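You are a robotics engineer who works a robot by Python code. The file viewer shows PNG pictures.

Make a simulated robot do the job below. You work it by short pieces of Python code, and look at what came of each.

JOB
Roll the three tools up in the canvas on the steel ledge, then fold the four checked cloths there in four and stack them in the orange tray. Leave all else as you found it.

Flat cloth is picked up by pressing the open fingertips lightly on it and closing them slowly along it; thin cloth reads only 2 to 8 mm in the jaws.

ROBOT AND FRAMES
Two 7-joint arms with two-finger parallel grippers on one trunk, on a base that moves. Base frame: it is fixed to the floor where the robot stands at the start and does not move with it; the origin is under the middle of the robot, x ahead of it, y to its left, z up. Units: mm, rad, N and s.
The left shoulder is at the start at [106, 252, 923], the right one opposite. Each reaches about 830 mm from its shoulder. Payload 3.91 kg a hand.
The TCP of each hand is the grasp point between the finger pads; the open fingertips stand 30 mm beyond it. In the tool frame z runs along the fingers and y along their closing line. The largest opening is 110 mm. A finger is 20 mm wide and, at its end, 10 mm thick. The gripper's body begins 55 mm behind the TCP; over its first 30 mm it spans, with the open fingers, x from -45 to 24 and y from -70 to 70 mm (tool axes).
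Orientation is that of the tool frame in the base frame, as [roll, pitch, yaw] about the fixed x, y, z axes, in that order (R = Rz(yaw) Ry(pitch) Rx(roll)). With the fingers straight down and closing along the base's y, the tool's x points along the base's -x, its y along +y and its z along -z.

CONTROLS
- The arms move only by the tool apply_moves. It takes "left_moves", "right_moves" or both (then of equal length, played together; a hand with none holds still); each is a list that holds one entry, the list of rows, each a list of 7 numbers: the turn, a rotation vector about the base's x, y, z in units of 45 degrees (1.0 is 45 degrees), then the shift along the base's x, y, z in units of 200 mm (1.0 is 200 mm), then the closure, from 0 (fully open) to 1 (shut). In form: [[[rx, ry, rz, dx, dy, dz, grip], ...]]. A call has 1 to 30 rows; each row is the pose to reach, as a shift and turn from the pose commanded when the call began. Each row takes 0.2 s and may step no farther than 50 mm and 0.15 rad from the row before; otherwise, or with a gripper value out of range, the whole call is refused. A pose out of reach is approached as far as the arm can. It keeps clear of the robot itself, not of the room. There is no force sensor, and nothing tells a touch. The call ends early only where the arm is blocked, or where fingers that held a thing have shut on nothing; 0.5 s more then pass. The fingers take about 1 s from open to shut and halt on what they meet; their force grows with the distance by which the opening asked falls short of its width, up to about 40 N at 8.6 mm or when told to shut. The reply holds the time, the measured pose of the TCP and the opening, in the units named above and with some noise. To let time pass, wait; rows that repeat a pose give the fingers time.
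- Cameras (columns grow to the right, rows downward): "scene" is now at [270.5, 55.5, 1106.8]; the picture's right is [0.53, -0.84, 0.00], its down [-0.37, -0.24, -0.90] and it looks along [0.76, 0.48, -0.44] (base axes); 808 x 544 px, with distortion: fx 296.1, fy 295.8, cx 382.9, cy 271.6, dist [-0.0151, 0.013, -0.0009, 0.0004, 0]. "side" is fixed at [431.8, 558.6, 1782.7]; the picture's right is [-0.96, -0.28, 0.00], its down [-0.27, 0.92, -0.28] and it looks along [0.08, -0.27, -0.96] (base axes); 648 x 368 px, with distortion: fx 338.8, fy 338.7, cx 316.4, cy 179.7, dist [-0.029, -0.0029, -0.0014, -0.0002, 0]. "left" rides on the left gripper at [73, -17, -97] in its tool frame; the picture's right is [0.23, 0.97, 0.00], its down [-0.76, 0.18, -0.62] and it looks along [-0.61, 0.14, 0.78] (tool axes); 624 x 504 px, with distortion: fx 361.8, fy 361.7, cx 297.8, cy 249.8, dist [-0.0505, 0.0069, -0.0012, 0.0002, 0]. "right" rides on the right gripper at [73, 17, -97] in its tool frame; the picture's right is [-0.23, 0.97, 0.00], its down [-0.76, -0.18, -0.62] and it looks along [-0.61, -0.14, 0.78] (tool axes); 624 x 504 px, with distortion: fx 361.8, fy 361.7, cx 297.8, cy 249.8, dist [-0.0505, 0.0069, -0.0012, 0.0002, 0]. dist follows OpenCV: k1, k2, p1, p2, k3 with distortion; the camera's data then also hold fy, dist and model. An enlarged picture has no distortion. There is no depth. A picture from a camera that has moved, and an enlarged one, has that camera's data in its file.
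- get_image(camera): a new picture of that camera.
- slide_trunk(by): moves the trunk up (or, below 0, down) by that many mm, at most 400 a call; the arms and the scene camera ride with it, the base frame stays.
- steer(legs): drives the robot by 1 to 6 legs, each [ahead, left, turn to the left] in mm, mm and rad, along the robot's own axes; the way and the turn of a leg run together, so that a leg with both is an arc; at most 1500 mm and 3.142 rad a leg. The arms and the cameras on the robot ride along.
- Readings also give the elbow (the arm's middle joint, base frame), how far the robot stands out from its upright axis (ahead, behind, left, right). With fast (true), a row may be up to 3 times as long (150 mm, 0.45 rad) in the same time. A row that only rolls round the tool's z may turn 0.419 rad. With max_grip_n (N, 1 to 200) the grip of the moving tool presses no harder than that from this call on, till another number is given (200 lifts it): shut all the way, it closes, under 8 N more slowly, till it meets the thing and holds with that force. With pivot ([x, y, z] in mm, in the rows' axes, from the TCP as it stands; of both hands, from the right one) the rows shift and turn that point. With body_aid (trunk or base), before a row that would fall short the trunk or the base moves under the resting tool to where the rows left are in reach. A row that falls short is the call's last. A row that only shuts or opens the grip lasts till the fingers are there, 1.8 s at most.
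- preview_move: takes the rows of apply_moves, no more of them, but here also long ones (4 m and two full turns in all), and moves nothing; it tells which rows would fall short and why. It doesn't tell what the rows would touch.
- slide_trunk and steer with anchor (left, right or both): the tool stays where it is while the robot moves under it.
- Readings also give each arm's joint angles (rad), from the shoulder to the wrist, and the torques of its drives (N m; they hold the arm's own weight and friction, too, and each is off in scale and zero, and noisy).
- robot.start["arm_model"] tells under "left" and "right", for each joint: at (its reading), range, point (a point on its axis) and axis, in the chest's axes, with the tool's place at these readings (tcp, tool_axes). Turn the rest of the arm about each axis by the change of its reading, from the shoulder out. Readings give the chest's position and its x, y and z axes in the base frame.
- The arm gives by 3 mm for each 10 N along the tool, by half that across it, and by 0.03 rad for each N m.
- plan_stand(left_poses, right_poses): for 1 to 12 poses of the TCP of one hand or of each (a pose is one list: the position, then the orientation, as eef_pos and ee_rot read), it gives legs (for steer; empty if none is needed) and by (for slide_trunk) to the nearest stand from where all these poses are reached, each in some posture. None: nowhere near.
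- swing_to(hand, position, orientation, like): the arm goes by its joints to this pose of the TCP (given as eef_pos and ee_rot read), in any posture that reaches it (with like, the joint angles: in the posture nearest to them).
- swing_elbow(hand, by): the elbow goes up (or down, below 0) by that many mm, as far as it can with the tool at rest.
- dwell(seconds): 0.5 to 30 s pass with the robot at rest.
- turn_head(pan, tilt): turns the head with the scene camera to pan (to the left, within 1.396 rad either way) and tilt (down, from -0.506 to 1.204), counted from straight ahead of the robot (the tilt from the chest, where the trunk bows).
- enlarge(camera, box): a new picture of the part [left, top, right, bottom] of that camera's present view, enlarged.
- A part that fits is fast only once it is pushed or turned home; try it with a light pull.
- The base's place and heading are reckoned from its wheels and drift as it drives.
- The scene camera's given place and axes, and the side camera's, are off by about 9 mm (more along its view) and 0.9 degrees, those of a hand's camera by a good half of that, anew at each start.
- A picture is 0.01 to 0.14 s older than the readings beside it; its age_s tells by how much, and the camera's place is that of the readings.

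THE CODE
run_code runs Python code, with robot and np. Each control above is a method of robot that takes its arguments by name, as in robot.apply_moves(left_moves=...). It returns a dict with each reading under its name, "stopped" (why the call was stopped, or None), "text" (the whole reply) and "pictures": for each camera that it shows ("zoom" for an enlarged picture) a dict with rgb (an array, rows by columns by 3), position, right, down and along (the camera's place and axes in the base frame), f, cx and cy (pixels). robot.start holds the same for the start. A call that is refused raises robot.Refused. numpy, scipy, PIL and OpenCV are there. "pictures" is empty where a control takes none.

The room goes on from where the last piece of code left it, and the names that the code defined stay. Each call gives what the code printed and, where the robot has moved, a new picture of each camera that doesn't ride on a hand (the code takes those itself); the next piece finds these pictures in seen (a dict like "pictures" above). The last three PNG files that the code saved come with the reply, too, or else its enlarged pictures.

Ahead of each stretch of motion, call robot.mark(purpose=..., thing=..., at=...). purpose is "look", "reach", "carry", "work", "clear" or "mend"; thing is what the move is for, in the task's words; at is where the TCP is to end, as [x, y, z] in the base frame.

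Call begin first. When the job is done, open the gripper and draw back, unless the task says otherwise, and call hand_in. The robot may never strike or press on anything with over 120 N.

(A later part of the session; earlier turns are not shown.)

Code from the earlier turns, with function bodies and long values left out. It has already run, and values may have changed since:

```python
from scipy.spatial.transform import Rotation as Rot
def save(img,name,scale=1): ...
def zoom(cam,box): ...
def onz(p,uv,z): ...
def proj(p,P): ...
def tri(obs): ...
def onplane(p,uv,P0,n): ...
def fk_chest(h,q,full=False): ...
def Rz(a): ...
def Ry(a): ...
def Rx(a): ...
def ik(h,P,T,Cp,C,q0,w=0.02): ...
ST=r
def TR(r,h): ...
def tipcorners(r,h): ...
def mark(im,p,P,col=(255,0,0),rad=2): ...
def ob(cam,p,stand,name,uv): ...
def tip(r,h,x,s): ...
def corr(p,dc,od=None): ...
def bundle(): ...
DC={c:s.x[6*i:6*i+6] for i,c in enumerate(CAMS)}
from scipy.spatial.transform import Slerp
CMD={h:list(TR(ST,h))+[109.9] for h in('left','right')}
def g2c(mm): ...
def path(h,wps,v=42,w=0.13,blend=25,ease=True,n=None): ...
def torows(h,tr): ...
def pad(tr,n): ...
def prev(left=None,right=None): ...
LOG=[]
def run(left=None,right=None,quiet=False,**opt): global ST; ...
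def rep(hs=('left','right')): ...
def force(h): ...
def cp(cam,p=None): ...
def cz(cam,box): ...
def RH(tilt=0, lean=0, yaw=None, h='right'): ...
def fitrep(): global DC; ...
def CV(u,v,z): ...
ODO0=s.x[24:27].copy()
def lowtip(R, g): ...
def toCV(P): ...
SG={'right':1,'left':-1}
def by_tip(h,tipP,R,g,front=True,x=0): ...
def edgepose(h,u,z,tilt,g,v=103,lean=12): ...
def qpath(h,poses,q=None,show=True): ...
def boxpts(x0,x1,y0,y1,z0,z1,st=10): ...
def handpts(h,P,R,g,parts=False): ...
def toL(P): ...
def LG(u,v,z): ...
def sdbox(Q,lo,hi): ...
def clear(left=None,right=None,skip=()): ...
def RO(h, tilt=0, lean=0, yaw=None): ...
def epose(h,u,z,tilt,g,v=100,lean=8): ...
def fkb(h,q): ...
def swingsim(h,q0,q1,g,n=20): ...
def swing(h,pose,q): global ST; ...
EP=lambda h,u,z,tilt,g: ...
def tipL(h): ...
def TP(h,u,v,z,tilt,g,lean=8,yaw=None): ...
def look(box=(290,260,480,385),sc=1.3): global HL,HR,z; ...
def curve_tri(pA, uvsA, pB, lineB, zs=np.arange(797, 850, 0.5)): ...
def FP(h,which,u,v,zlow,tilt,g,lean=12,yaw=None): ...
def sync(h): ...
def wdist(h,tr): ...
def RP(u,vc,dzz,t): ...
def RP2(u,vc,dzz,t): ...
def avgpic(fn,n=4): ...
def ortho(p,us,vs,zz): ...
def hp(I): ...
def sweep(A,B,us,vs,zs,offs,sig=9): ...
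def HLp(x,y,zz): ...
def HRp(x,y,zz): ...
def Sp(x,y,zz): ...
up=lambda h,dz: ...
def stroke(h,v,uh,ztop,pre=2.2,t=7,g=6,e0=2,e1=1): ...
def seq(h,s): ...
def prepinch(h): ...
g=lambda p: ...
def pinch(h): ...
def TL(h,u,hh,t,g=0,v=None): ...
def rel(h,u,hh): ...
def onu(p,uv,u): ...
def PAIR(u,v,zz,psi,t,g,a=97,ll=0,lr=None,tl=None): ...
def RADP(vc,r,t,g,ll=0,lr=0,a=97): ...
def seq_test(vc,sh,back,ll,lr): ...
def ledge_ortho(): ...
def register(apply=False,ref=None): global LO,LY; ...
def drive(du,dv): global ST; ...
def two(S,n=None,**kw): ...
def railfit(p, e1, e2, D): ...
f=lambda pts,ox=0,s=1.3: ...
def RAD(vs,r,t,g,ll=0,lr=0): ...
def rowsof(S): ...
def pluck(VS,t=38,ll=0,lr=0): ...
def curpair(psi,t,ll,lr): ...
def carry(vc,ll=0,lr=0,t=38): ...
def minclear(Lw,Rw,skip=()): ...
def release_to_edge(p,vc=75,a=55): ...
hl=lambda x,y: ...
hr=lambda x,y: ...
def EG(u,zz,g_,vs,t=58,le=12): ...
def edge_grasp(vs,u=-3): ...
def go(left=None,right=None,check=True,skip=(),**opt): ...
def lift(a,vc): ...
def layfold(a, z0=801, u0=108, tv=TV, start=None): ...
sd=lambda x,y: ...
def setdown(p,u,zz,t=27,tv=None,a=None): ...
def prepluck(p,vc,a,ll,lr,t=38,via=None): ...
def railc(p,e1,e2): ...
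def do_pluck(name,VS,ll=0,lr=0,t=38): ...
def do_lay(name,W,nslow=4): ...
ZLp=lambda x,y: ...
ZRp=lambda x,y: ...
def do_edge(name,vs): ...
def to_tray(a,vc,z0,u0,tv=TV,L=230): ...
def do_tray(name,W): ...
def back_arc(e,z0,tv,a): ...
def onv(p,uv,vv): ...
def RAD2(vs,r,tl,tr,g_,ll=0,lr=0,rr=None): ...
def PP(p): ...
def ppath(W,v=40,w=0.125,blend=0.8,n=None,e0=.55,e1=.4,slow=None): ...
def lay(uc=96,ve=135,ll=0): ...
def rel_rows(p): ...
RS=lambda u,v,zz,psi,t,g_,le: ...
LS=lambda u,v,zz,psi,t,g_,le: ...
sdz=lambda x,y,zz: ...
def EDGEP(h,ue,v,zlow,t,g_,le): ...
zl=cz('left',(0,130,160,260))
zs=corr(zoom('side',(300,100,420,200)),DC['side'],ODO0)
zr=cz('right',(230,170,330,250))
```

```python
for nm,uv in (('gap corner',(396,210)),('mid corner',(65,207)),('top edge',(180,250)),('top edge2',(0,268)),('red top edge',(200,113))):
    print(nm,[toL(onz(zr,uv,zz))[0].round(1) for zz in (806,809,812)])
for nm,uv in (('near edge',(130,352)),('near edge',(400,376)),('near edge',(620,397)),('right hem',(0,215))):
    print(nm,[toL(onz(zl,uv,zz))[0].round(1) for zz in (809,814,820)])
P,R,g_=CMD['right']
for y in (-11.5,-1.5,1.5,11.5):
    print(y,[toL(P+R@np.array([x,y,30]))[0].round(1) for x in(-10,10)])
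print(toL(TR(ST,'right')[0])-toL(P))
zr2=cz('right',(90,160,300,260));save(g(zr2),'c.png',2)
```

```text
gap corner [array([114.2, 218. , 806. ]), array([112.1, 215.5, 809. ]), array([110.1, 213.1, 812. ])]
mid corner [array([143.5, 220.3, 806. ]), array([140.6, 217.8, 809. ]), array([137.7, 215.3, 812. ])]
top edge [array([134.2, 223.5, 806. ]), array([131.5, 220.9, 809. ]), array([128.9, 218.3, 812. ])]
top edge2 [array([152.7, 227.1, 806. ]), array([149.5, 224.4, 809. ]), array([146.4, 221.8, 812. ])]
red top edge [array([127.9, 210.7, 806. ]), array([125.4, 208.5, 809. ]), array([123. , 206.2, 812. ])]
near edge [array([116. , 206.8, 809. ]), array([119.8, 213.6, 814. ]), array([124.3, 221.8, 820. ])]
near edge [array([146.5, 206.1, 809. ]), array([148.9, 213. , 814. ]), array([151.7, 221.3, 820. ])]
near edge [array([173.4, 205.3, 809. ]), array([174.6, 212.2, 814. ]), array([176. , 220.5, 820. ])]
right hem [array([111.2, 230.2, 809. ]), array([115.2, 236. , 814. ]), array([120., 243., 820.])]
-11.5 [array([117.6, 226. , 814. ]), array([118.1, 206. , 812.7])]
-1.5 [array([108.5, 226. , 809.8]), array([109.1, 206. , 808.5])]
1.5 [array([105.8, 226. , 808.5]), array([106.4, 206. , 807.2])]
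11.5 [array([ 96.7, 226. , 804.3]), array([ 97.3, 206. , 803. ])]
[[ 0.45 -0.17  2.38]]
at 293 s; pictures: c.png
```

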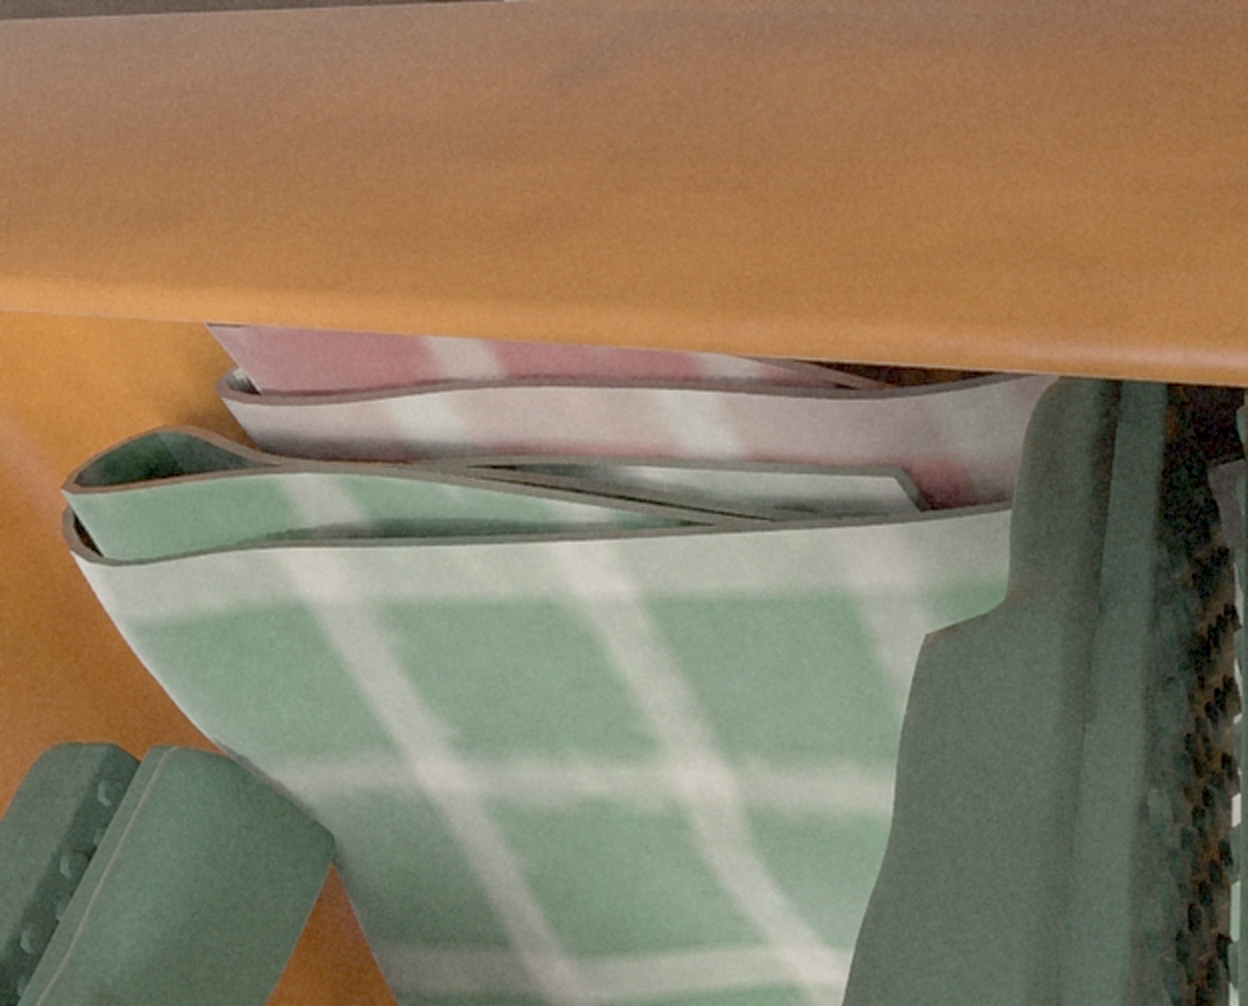

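```python
Rw=[EDGEP('right',95,214,809,25,3,4),EDGEP('right',93,207,808,25,3,2),EDGEP('right',93,207,802.5,25,3,2)]
Lw=[LS(230,253,841,0,8,3,16),LS(212,250,843,0,8,3,16),LS(209,249,836,0,8,3,16),LS(209,249,825,0,8,3,16),LS(214,249,823.5,0,8,3,16),LS(221,249,823.5,0,8,3,16),LS(227,249,824,0,8,3,16)]
clear(Lw,Rw);print(wdist('left',Lw),wdist('right',Rw));prev(Lw,Rw)
for h,tr in(('left',Lw),('right',Rw)):
    P,R,g_=tr[-1];print(h,np.array([toL(P+R@np.array([x,y,30]))[0] for x in(-10,10) for y in(-11.5,11.5)]).round(1))
```

```text
clearance: {('right', 'fing', 'ledge'): (5.5, 2), ('right', 'fing', 'trayR'): (9.5, 2), ('right', 'fing', 'trayN'): (5.3, 2), 'hh': (18.0, 2)}
[529. 511. 510. 514. 519. 525. 531.] [498. 497. 499.]
PREVIEW every row is in reach
left [[215.2 239.4 825.1]
 [238.  239.4 828.3]
 [216.  258.6 819.7]
 [238.8 258.6 822.9]]
right [[113.7 217.  812.9]
 [ 92.9 217.  803.1]
 [114.  197.  812.2]
 [ 93.1 197.  802.5]]
at 293 s; pictures: scene, side
```

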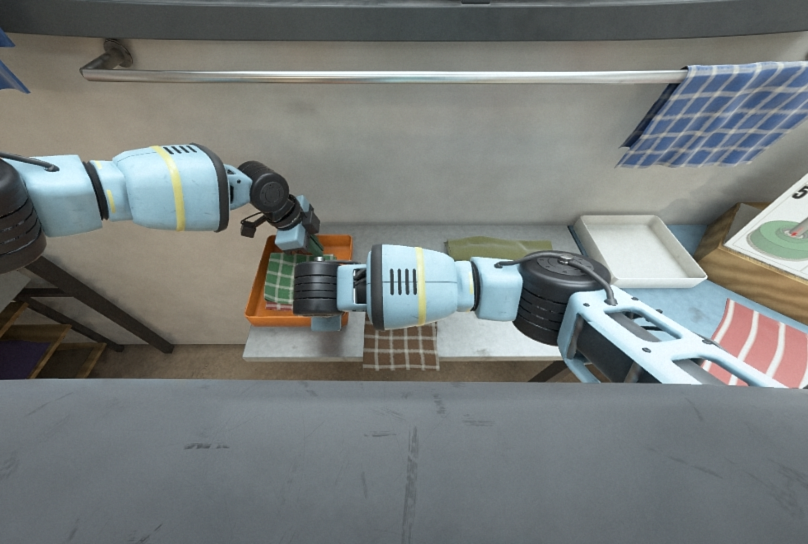

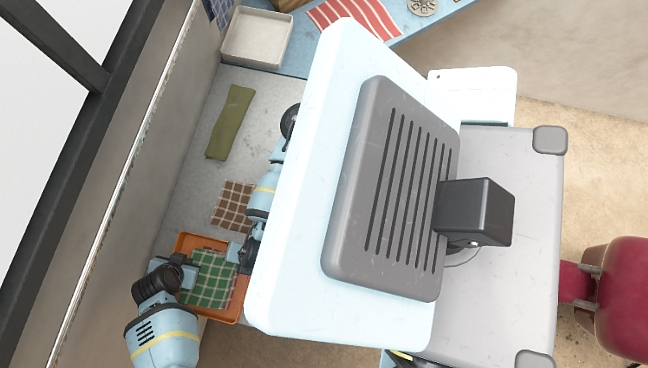

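```python
robot.mark(purpose='mend',thing='green checked cloth',at=Lw[-1][0].round().tolist())
r=go(Lw,Rw,check=False)
look((220,210,390,345))
zr2=cz('right',(90,160,300,260));save(g(zr2),'c.png',2)
```

```text
PREVIEW every row is in reach
t=295.2 left pos [762.6 606.7 852.4] err [ 0.34 -0.38 -0.16] rot err [0.  0.2 0.1] gap 3.2 q [ 1.93  0.5  -2.03  1.38  1.75 -0.81 -0.77] elbow [522.9, 837.0, 1168.0] F [ 0.1  4.3 31. ]
t=295.2 right pos [633.5 547.5 836.8] err [-0.26  0.47  1.95] rot err [ 0.1 -0.3  0.1] gap 3.8 q [ 1.49 -0.01 -1.63  1.56  0.67 -1.49  0.03] elbow [549.1, 227.9, 1038.0] F [ 6.9  2.2 26.5]
at 295 s; pictures: scene, side, a.png, b.png, c.png
```

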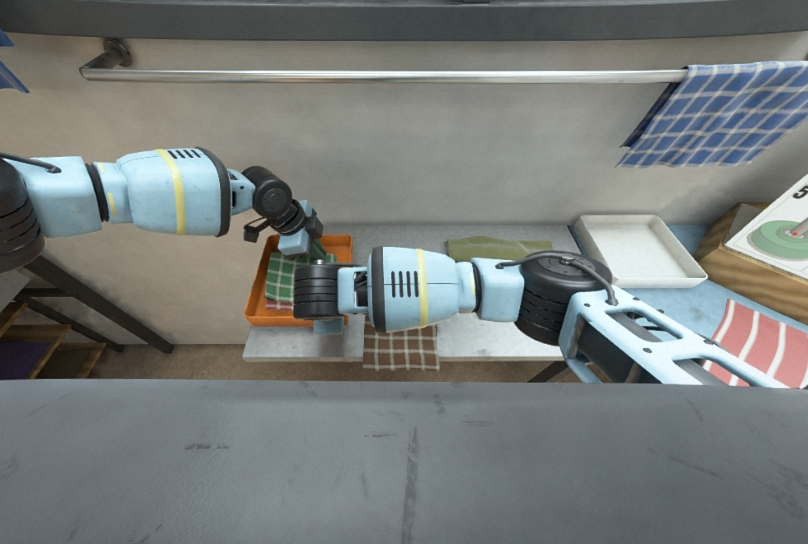

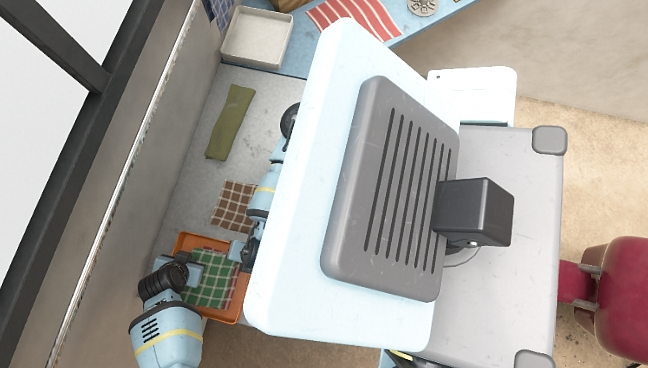

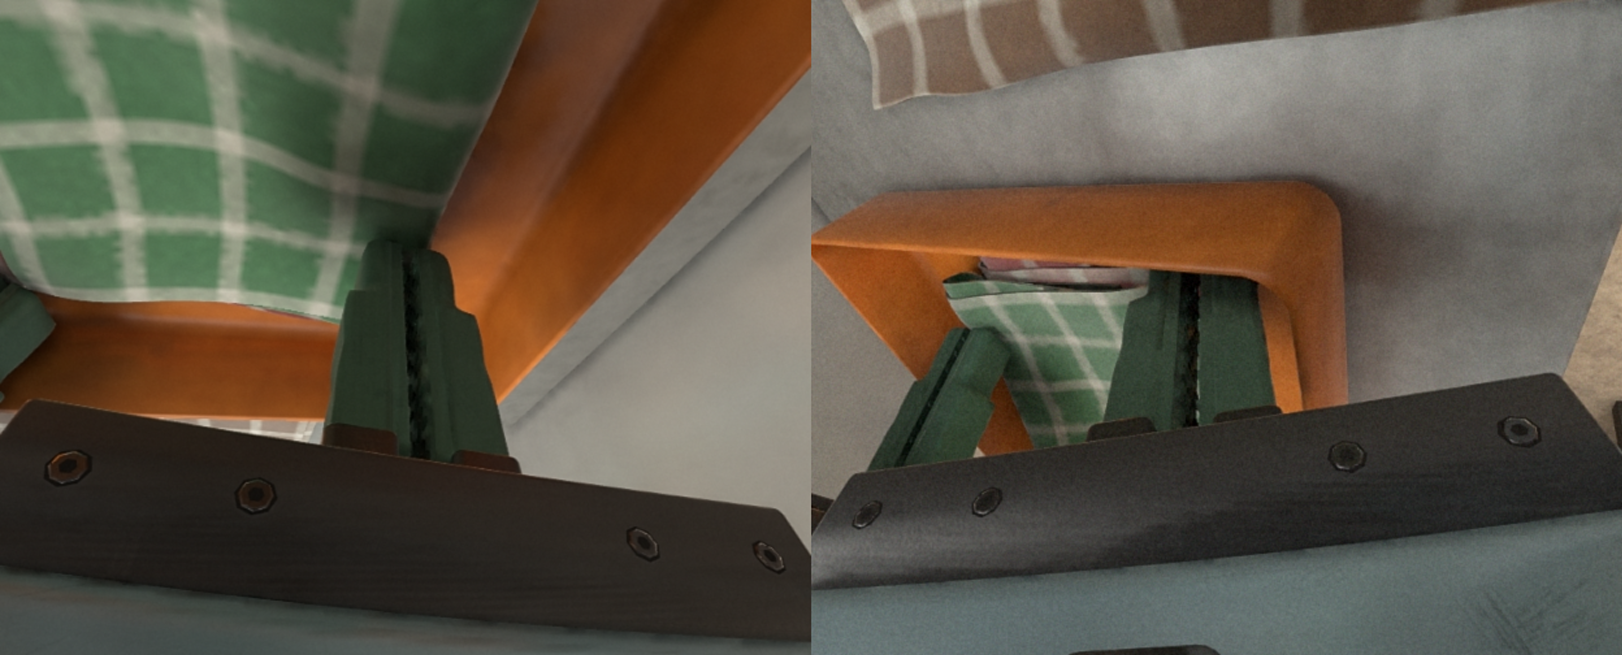

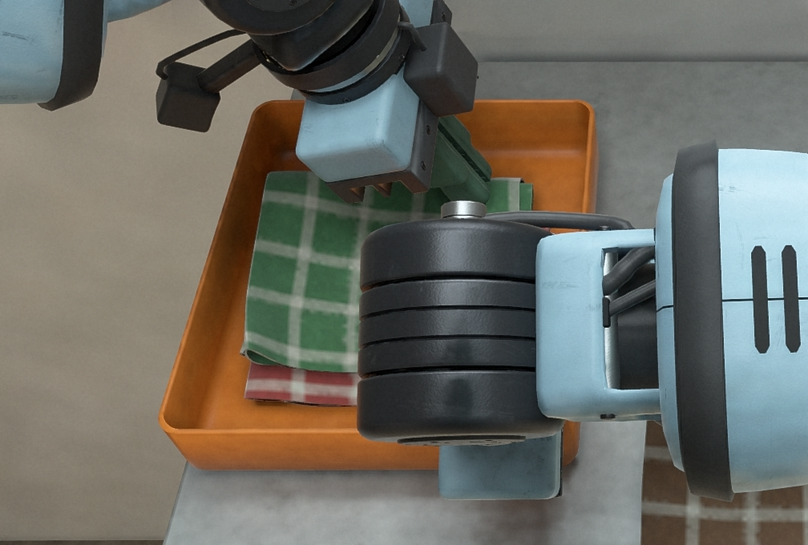

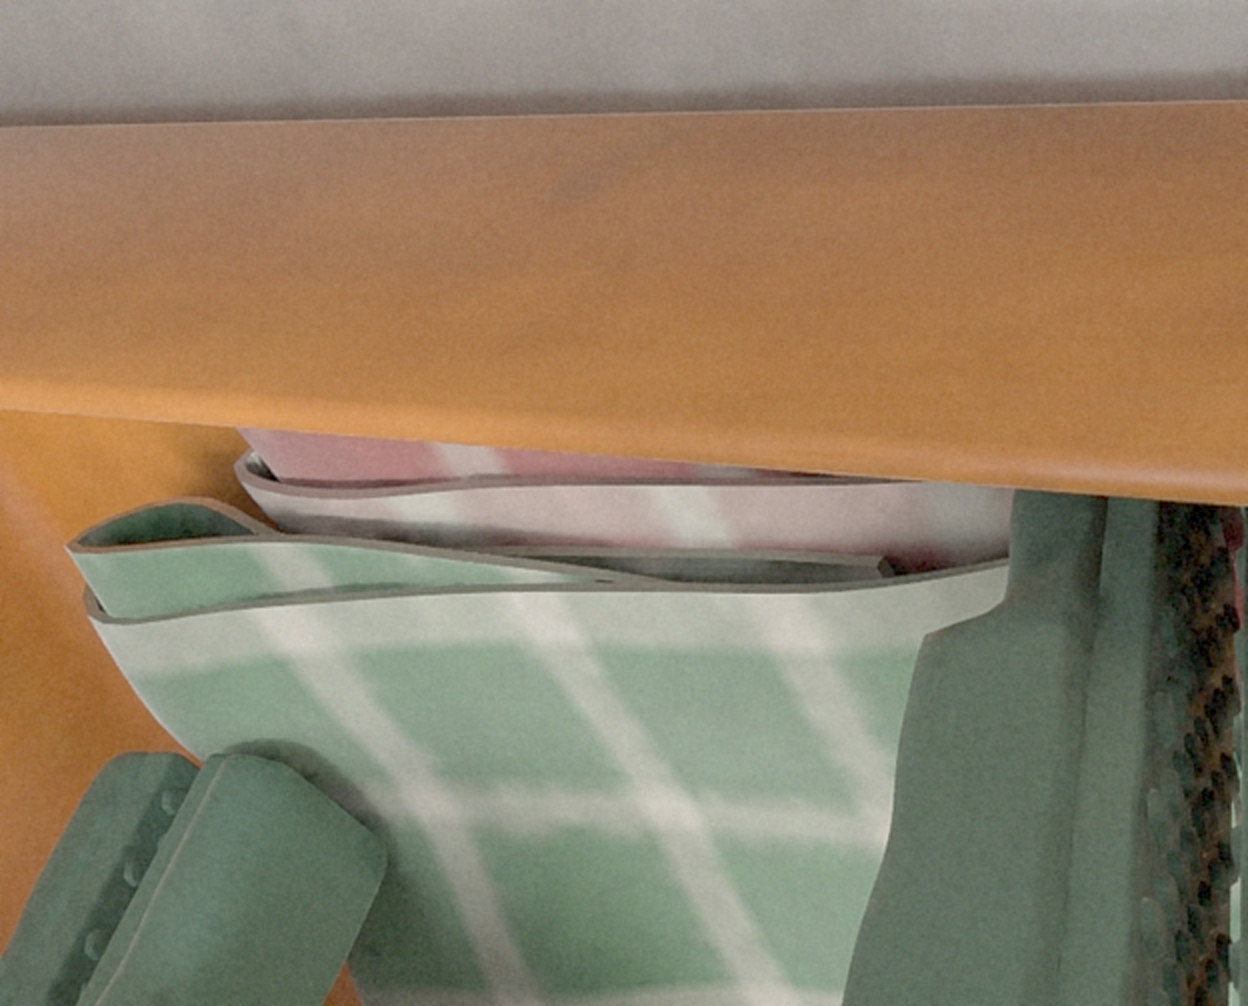

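```python
for nm,uv,zs_ in (('mid corner',(880,560),(806,809)),('stripe3',(768,590),(812,816)),('stripe2',(520,592),(818,822)),('stripe1',(255,607),(826,830))):
    print(nm,[toL(onz(zr2,(uv[0]/2,uv[1]/2),zz))[0].round(1) for zz in zs_])
zl=cz('left',(0,130,160,260));save(g(zl),'c.png')
print([toL(onz(zl,(10,330),zz))[0].round(1) for zz in (809,814)])
```

```text
mid corner [array([144.1, 220.7, 806. ]), array([141. , 218.1, 809. ])]
stripe3 [array([151.7, 220.1, 812. ]), array([147.1, 216.5, 816. ])]
stripe2 [array([174.1, 218.1, 818. ]), array([168.4, 214.3, 822. ])]
stripe1 [array([198.7, 216.2, 826. ]), array([191.3, 212.2, 830. ])]
[array([100.3, 209.7, 809. ]), array([104.6, 216.4, 814. ])]
at 295 s; pictures: c.png
```

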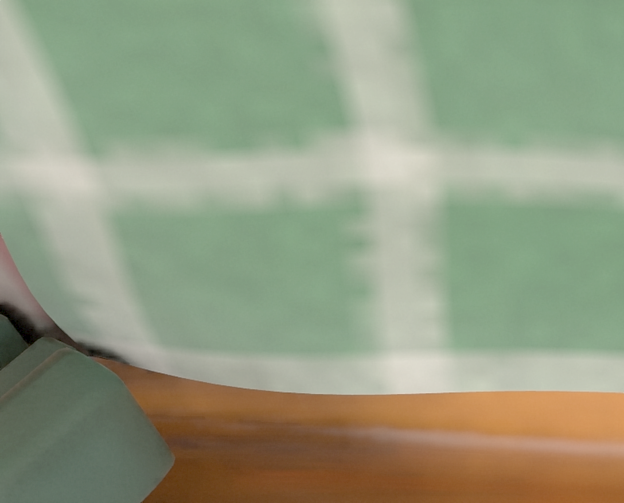

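```python
via=PP([-14,82,852,6,48,40,58,11,11]);end=PP([-38,75,803,0,58,42,55,12,12])
Lk=[LS(227,251,846,0,8,3,16),LS(200,246,885,0,14,10,15),LS(70,185,892,0,34,30,13),via['left'],end['left']]
Rk=[RS(103,207,834,0,25,3,3),RS(96,190,872,0,27,10,5),RS(36,78,880,0,38,30,9),via['right'],end['right']]
def both(Lk,Rk,v=40,w=.125,blend=.7,e0=.55,e1=.4,slow=None,n=None):
    K={'left':[tuple(CMD['left'])]+list(Lk),'right':[tuple(CMD['right'])]+list(Rk)}
    L=np.array([max(max(np.linalg.norm(K[h][i+1][0]-K[h][i][0])/v,Rot.from_matrix(K[h][i+1][1]@K[h][i][1].T).magnitude()/w,1e-3) for h in SG) for i in range(len(Lk))])
    if slow is not None: L=L*np.array(slow)
    s=np.r_[0,np.cumsum(L)];tot=s[-1]
    if n is None: n=int(np.ceil(tot+(1-e0)+(1-e1)+.1))
    sp=np.ones(n);sp[0]=e0;sp[-1]=e1
    if n>5 and e1<.8: sp[-2]=.8
    t=np.cumsum(sp)/sp.sum();out={h:[] for h in SG}
    for h in SG:
        sl=Slerp(s,Rot.from_matrix([k[1] for k in K[h]]));Q=np.array([k[0] for k in K[h]]);G=np.array([k[2] for k in K[h]],float)
        for u in np.clip(t*tot,0,tot):
            b=min(blend,u,tot-u);us=np.linspace(u-b,u+b,9)
            out[h].append((np.array([np.interp(us,s,Q[:,i]).mean() for i in range(3)]),sl(u).as_matrix(),float(np.interp(u,s,G))))
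    return out['left'],out['right']
Lw,Rw=both(Lk,Rk,slow=[1.6,1,1,1,1])
print(len(Lw));clear(Lw,Rw);print(wdist('left',Lw),wdist('right',Rw));prev(Lw,Rw)
for a_,b_ in zip(Lw,Rw): print(toL(a_[0]+30*a_[1][:,2])[0].round(0),toL(b_[0]+30*b_[1][:,2])[0].round(0))
```

```text
12
clearance: {('right', 'fing', 'ledge'): (19.1, 0), ('right', 'fing', 'trayR'): (4.4, 1), ('right', 'fing', 'trayN'): (9.8, 0), 'hh': (14.8, 3)}
[527. 502. 457. 412. 369. 332. 306. 296. 299. 314. 332. 342.] [492. 472. 440. 403. 366. 330. 301. 281. 267. 271. 291. 304.]
PREVIEW every row is in reach
[227. 250. 835.] [103. 207. 821.]
[216. 249. 862.] [100. 200. 849.]
[190. 241. 883.] [ 91. 181. 870.]
[157. 226. 887.] [ 76. 153. 875.]
[124. 210. 889.] [ 61. 124. 877.]
[ 90. 194. 891.] [ 45.  95. 879.]
[ 57. 178. 885.] [ 30.  71. 875.]
[ 26. 163. 872.] [ 15.  52. 866.]
[ -4. 148. 858.] [ -0.  34. 856.]
[-25. 137. 837.] [-17.  24. 837.]
[-34. 132. 815.] [-31.  21. 814.]
[-38. 130. 803.] [-38.  20. 803.]
at 295 s; pictures: scene, side
```

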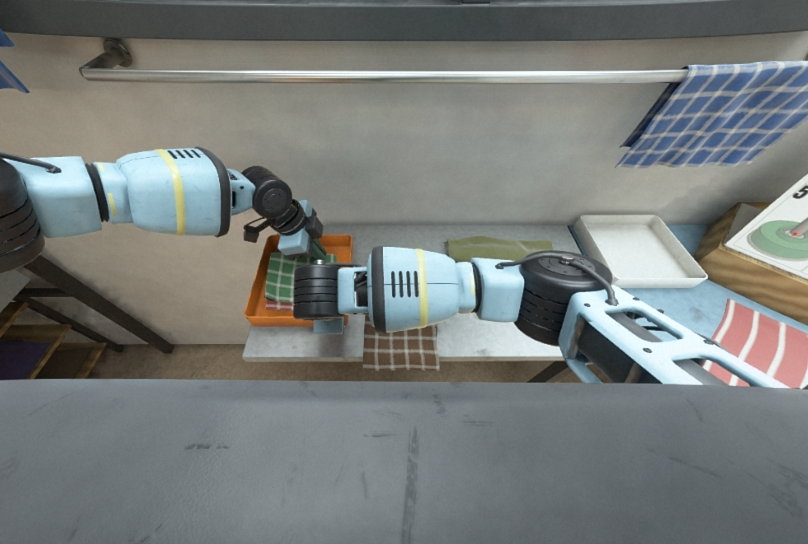

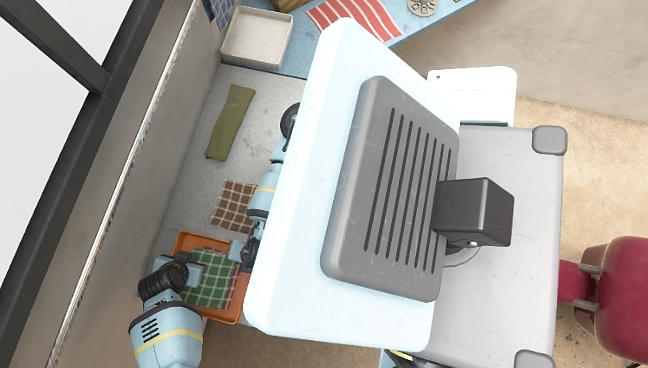

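```python
Lk=[LS(227,252,850,0,8,3,16),LS(204,254,885,0,14,10,15),LS(74,196,892,0,34,30,13),via['left'],end['left']]
Rk=[RS(103,209,845,0,25,3,3),RS(96,188,878,0,27,10,5),RS(36,74,880,0,38,30,9),via['right'],end['right']]
Lw,Rw=both(Lk,Rk,slow=[1.4,1,1,1,1])
print(len(Lw),wdist('right',Rw))
if minclear(Lw,Rw)>7:
    robot.mark(purpose='reach',thing='brown checked cloth',at=Rw[-1][0].round().tolist())
    r=go(Lw,Rw,check=False)
look((220,210,390,345))
zb=cz('scene',(330,270,480,385));save(zb['rgb'],'c.png')
```

```text
13 [493. 477. 447. 412. 377. 342. 312. 291. 276. 266. 272. 292. 304.]
clearance: {('right', 'fing', 'trayR'): (8.0, 1), ('right', 'fing', 'trayN'): (10.2, 0), 'hh': (26.7, 3)}
PREVIEW every row is in reach
t=298.5 left pos [486.  467.8 818.7] err [0.88 0.6  0.15] rot err [-0.2  0.2  0.4] gap 42.3 q [ 1.59  0.02 -2.41  2.21 -0.03 -1.92  0.85] elbow [529.9, 687.9, 1047.0] F [ 2.3  6.  32.4]
t=298.5 right pos [493.3 345.6 819.2] err [-0.01  0.6   0.65] rot err [-0.  -0.  -0.1] gap 42.0 q [ 1.23  0.6  -2.12  2.35 -0.54 -1.66  0.33] elbow [468.0, 24.1, 983.9] F [ 1.4 -9.8 28.2]
at 299 s; pictures: scene, side, a.png, b.png, c.png
```

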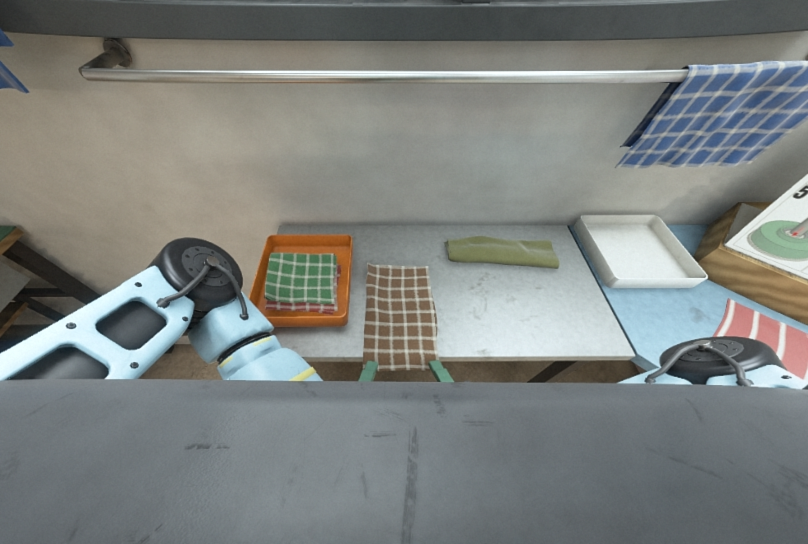

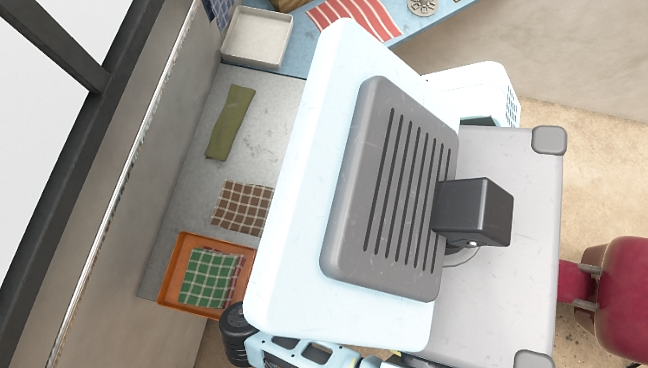

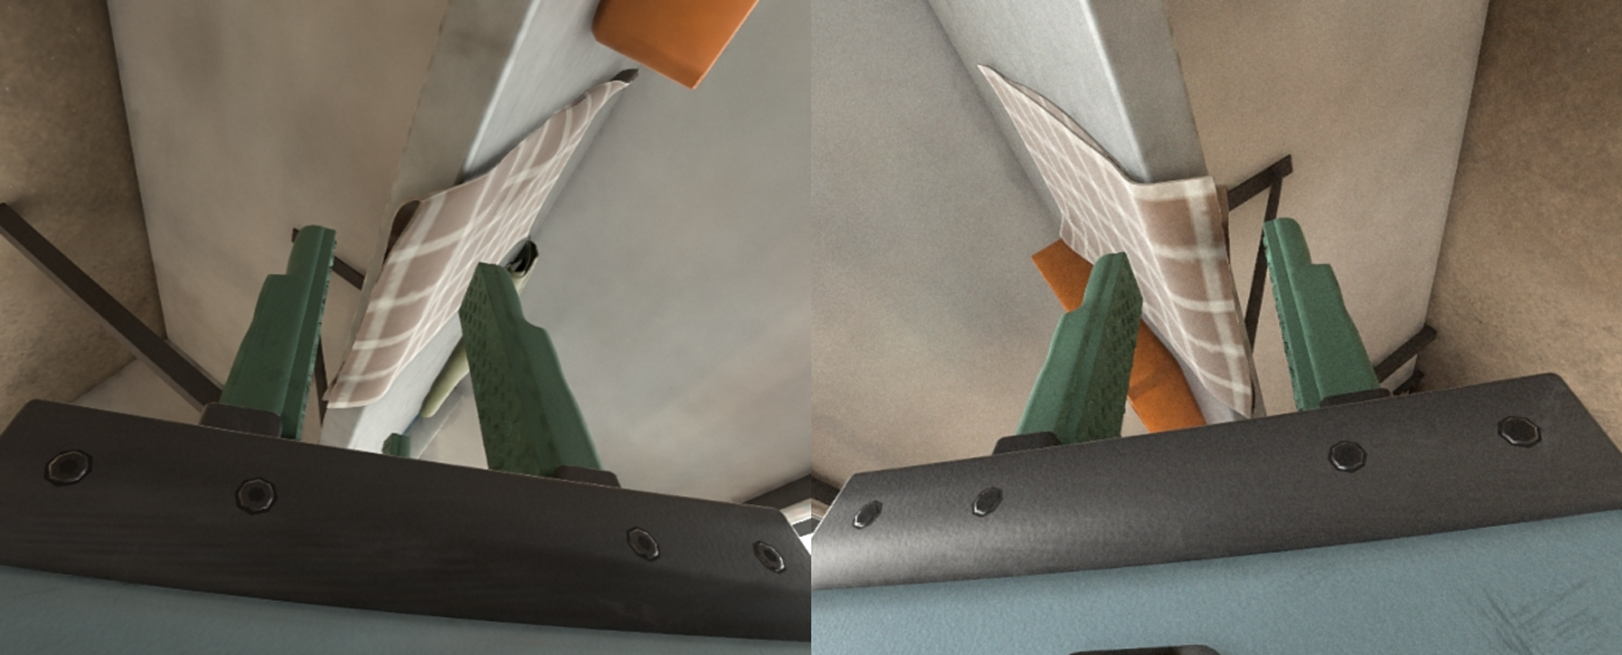

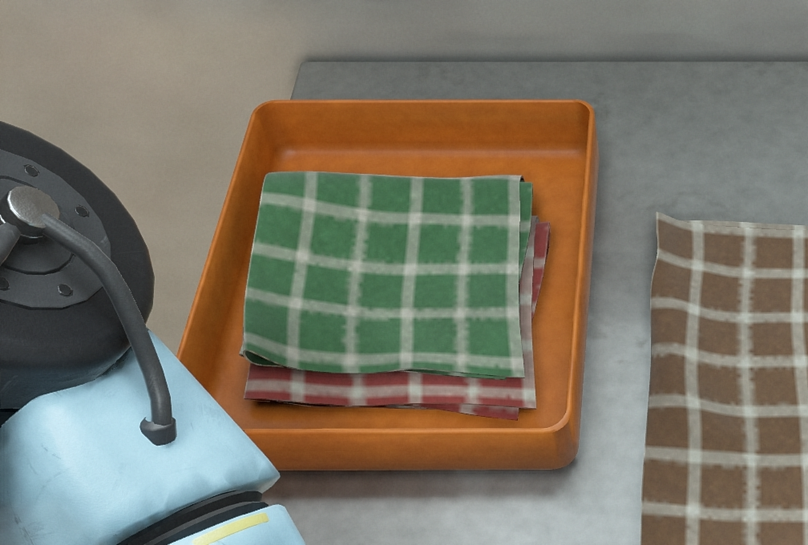

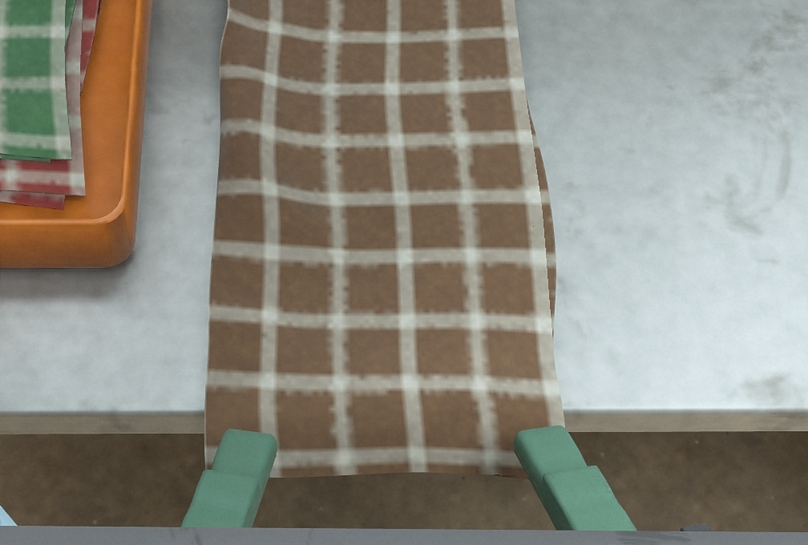

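```python
for nm,a_,b_ in (('L near top',(418,200),(1253,418)),('R near top',(327,407),(1213,177))):
    x,e=tri([hl(*a_),hr(*b_)]);print(nm,toL(x)[0].round(1),np.round(e,1))
print('brown far', Sp(657,213,803))
zs=corr(zoom('side',(150,170,290,320)),DC['side'],ODO0);save(zs['rgb'],'d.png',1.6)
zl=cz('left',(230,120,380,330));zr=cz('right',(210,110,380,340))
print(zl['rgb'].shape,zr['rgb'].shape)
save(np.hstack([g(zl),g(zr)]),'e.png',1.3)
for nm,uv,zz in (('green NR',(524,377),813),('green FR',(523,176),830),('green FL',(267,173),845),('green NL',(243,353),828),('red NR',(536,408),806),('red NL',(245,399),812),('red low',(517,419),802)):
    print(nm,Sp(*uv,zz))
```

```text
L near top [-25.7 148.2 795.8] [0.2 0.2]
R near top [-22.6   3.2 784.7] [0.5 0.5]
brown far [225. 144. 803.]
(503, 624, 3) (503, 624, 3)
green NR [109. 210. 813.]
green FR [231. 220. 830.]
green FL [221. 359. 845.]
green NL [115. 353. 828.]
red NR [ 94. 204. 806.]
red NL [ 97. 353. 812.]
red low [ 90. 214. 802.]
at 299 s; pictures: d.png, e.png
```

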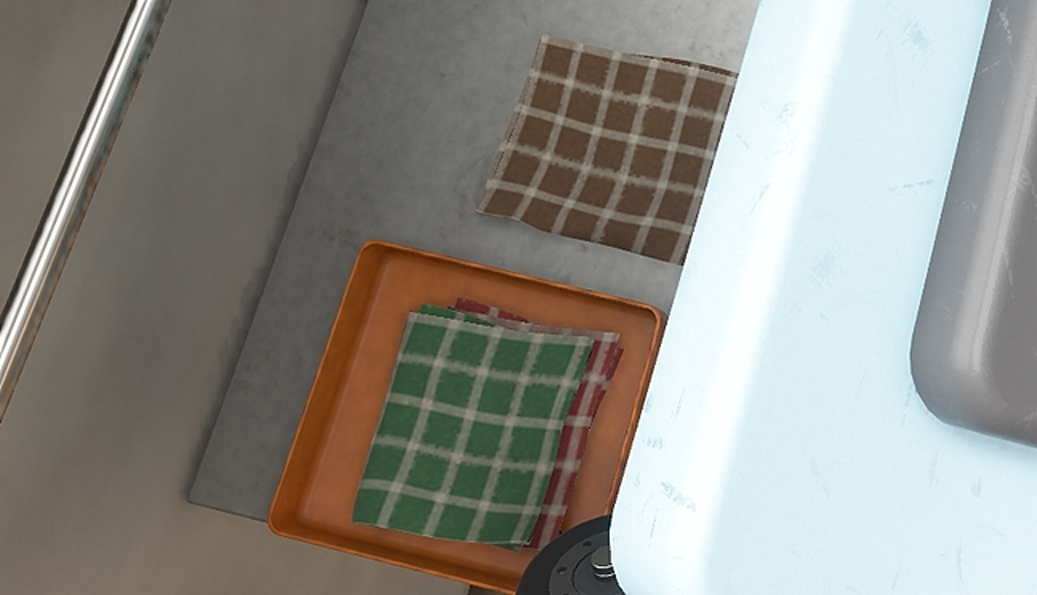

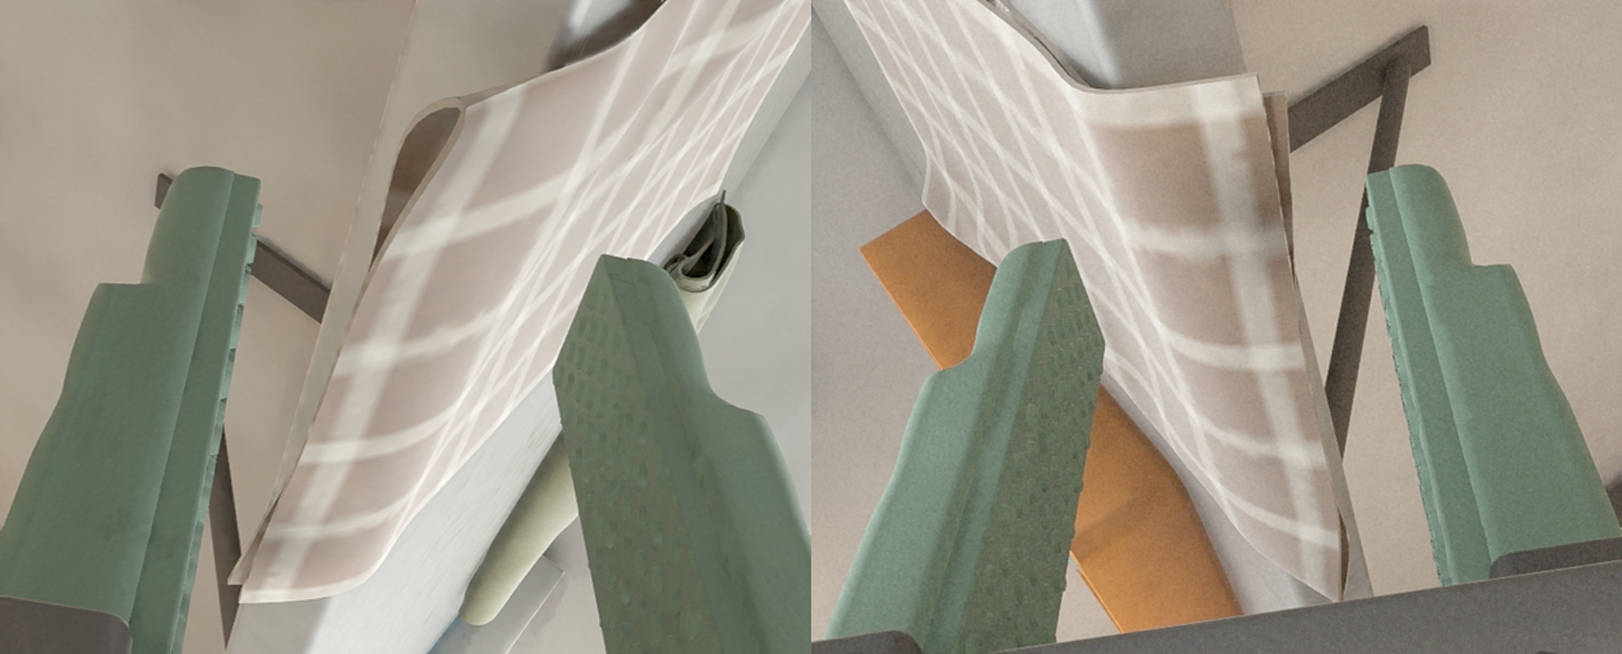

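```python
for k in ('W','W2','u0','z0','e','a','tv','TV','vc','OBST','Wg','Wt'):
    if k in globals(): print(k,globals()[k])
T=[(l['time'] if 'time' in l else None) for l in LOG[-1:]];print(LOG[-1].keys())
for l in LOG[-16:]:
    o=[]
    for h in ('left','right'):
        P,R=TR(l,h);o.append((toL(P+30*R[:,2])[0].round(0).tolist(),l[h+'_finger_gap']))
    print([l[k] for k in l if 'time' in k],o)
```

```text
W [[np.float64(253.82906685426133), np.float64(-165.0), np.float64(1184.8906009073146), 0, 38, 0, np.float64(98.00092038831691), 20, 0, 60, np.float64(-19.996869319591497)], [222, -165, 1212, 0, 38, 0, 99, 20, 0, 44, -6], [120, -125, 1200, 3, 24, 0, 101, 17, 0, 16, 0], [62, -55, 1090, 32, 4, 0, 101, 12, -4], [60, -28, 998, 66, -12, 0, 101, 10, -11], [76, -18, 968, 83, -18, 0, 101, 9, -11], [95, -12, 958, 90, -20, 0, 101, 8, -9], [96, 7, 934, 90, -21, 0, 101, 8, -9], [96, 75, 862, 90, -24, 0, 101, 8, -10], [96, 121, 820, 90, -24, 0, 101, 8, -11], [96, 135, 812, 90, -24, 0, 101, 8, -11]]
W2 [[138, 281, 833, 0, 45, 0, 54, 12, 12], [118, 279, 824, 0, 36, 0, 54, 12, 12], [99, 278, 818, 0, 27, 0, 54, 12, 12]]
e [0.4569688172110855, 0.4569688172113063]
a (318, 132)
TV 281
vc 379
OBST {'ledge': ([0, -383, 772], [356, 382, 797]), 'wall': ([356, -900, 0], [500, 900, 2000]), 'trayR': ([58, 180, 797], [284, 186, 841]), 'trayL': ([58, 376, 797], [284, 382, 841]), 'trayN': ([58, 180, 797], [64, 382, 841]), 'trayF': ([278, 180, 797], [284, 382, 841]), 'rail': ([262, -600, 1168], [282, 600, 1187]), 'white': ([165, -620, 797], [360, -392, 850]), 'blue': ([256, -552, 1030], [292, -312, 1190])}
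dict_keys(['stopped', 'text', 't', 'left_eef_pos', 'left_ee_rot', 'left_finger_gap', 'left_joint angles', 'left_joint torques', 'left_elbow', 'right_eef_pos', 'right_ee_rot', 'right_finger_gap', 'right_joint angles', 'right_joint torques', 'right_elbow', "left joints allow a turn about the tool's z of", "right joints allow a turn about the tool's z of", 'trunk travel left (down, up)', 'robot x, y, heading', 'stands out', 'chest position', 'chest axes', 'head pan, tilt'])
[] [([0.0, 135.0, 812.0], 2.6), ([198.0, 135.0, 812.0], 2.6)]
[] [([-37.0, 130.0, 803.0], 42.0), ([-38.0, 20.0, 803.0], 40.9)]
[] [([-3.0, 127.0, 805.0], 2.9), ([-3.0, 24.0, 805.0], 2.6)]
[] [([205.0, 335.0, 944.0], 2.6), ([205.0, 231.0, 944.0], 2.6)]
[] [([251.0, 335.0, 938.0], 2.6), ([250.0, 231.0, 938.0], 2.6)]
[] [([138.0, 335.0, 872.0], 2.6), ([137.0, 231.0, 873.0], 2.6)]
[] [([123.0, 344.0, 882.0], 23.8), ([122.0, 240.0, 882.0], 24.4)]
[] [([247.0, -58.0, 1210.0], 36.0), ([247.0, -252.0, 1211.0], 35.4)]
[] [([255.0, -67.0, 1195.0], 2.6), ([254.0, -263.0, 1176.0], 2.6)]
[] [([-4.0, 90.0, 849.0], 2.3), ([197.0, 89.0, 849.0], 2.6)]
[] [([-4.0, 135.0, 812.0], 2.3), ([197.0, 135.0, 813.0], 2.6)]
[] [([-25.0, 146.0, 862.0], 35.4), ([224.0, 238.0, 826.0], 4.1)]
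[] [([218.0, 258.0, 856.0], 4.1), ([107.0, 217.0, 824.0], 4.1)]
[] [([236.0, 255.0, 829.0], 4.1), ([108.0, 216.0, 811.0], 3.8)]
[] [([227.0, 249.0, 824.0], 3.2), ([103.0, 208.0, 810.0], 3.8)]
[] [([-37.0, 131.0, 803.0], 42.3), ([-38.0, 21.0, 804.0], 42.0)]
at 299 s; pictures: none, as the robot has not moved
```

```python
def do_edge(name,vs,dz=0):
    Lw,Rw=rowsof([EG(*p,vs) for p in((-35,774.5+dz,46),(-20,772.5+dz,48),(-11,778,45),(-9,789,32),(-7,797,16),(-6,802,0),(-6,802.5,0))])
    robot.mark(purpose='reach',thing=name,at=Rw[-1][0].round().tolist())
    r=go(Lw,Rw,max_grip_n=200)
    return r is not None and not r['stopped'] and all(1.8<r[h+'_finger_gap']<6 for h in SG)
ok=do_edge('brown checked cloth',{'left':128,'right':22})
look((330,270,480,385))
zl=cz('left',(230,120,380,330));zr=cz('right',(210,110,380,340));save(np.hstack([g(zl),g(zr)]),'e.png',1.3)
print(ok,curpair(0,58,12,12))
```

```text
clearance: {('right', 'fing', 'ledge'): (5.2, 4), ('left', 'fing', 'ledge'): (5.2, 4), 'hh': (46.5, 0)}
PREVIEW every row is in reach
t=300.5 left pos [517.8 467.3 819.2] err [ 0.61 -0.05  0.15] rot err [-0.1 -0.1  0.2] gap 3.2 q [ 1.46  0.22 -2.21  2.17 -0.2  -1.78  0.57] elbow [506.0, 748.0, 1015.0] F [ 1.2  5.2 25.6]
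t=300.5 right pos [525.6 349.4 818.6] err [0.49 0.26 0.55] rot err [-0.1 -0.1 -0.1] gap 11.0 q [ 1.28  0.61 -2.08  2.3  -0.46 -1.57  0.34] elbow [478.9, 21.9, 997.9] F [ 0.6 -8.8 28.1]
False [np.float64(-6.0000000000000036), np.float64(75.00000000000001), np.float64(803.0), 0, 58, 0, np.float64(53.000000000000014), 12, 12]
at 301 s; pictures: scene, side, a.png, b.png, e.png
```

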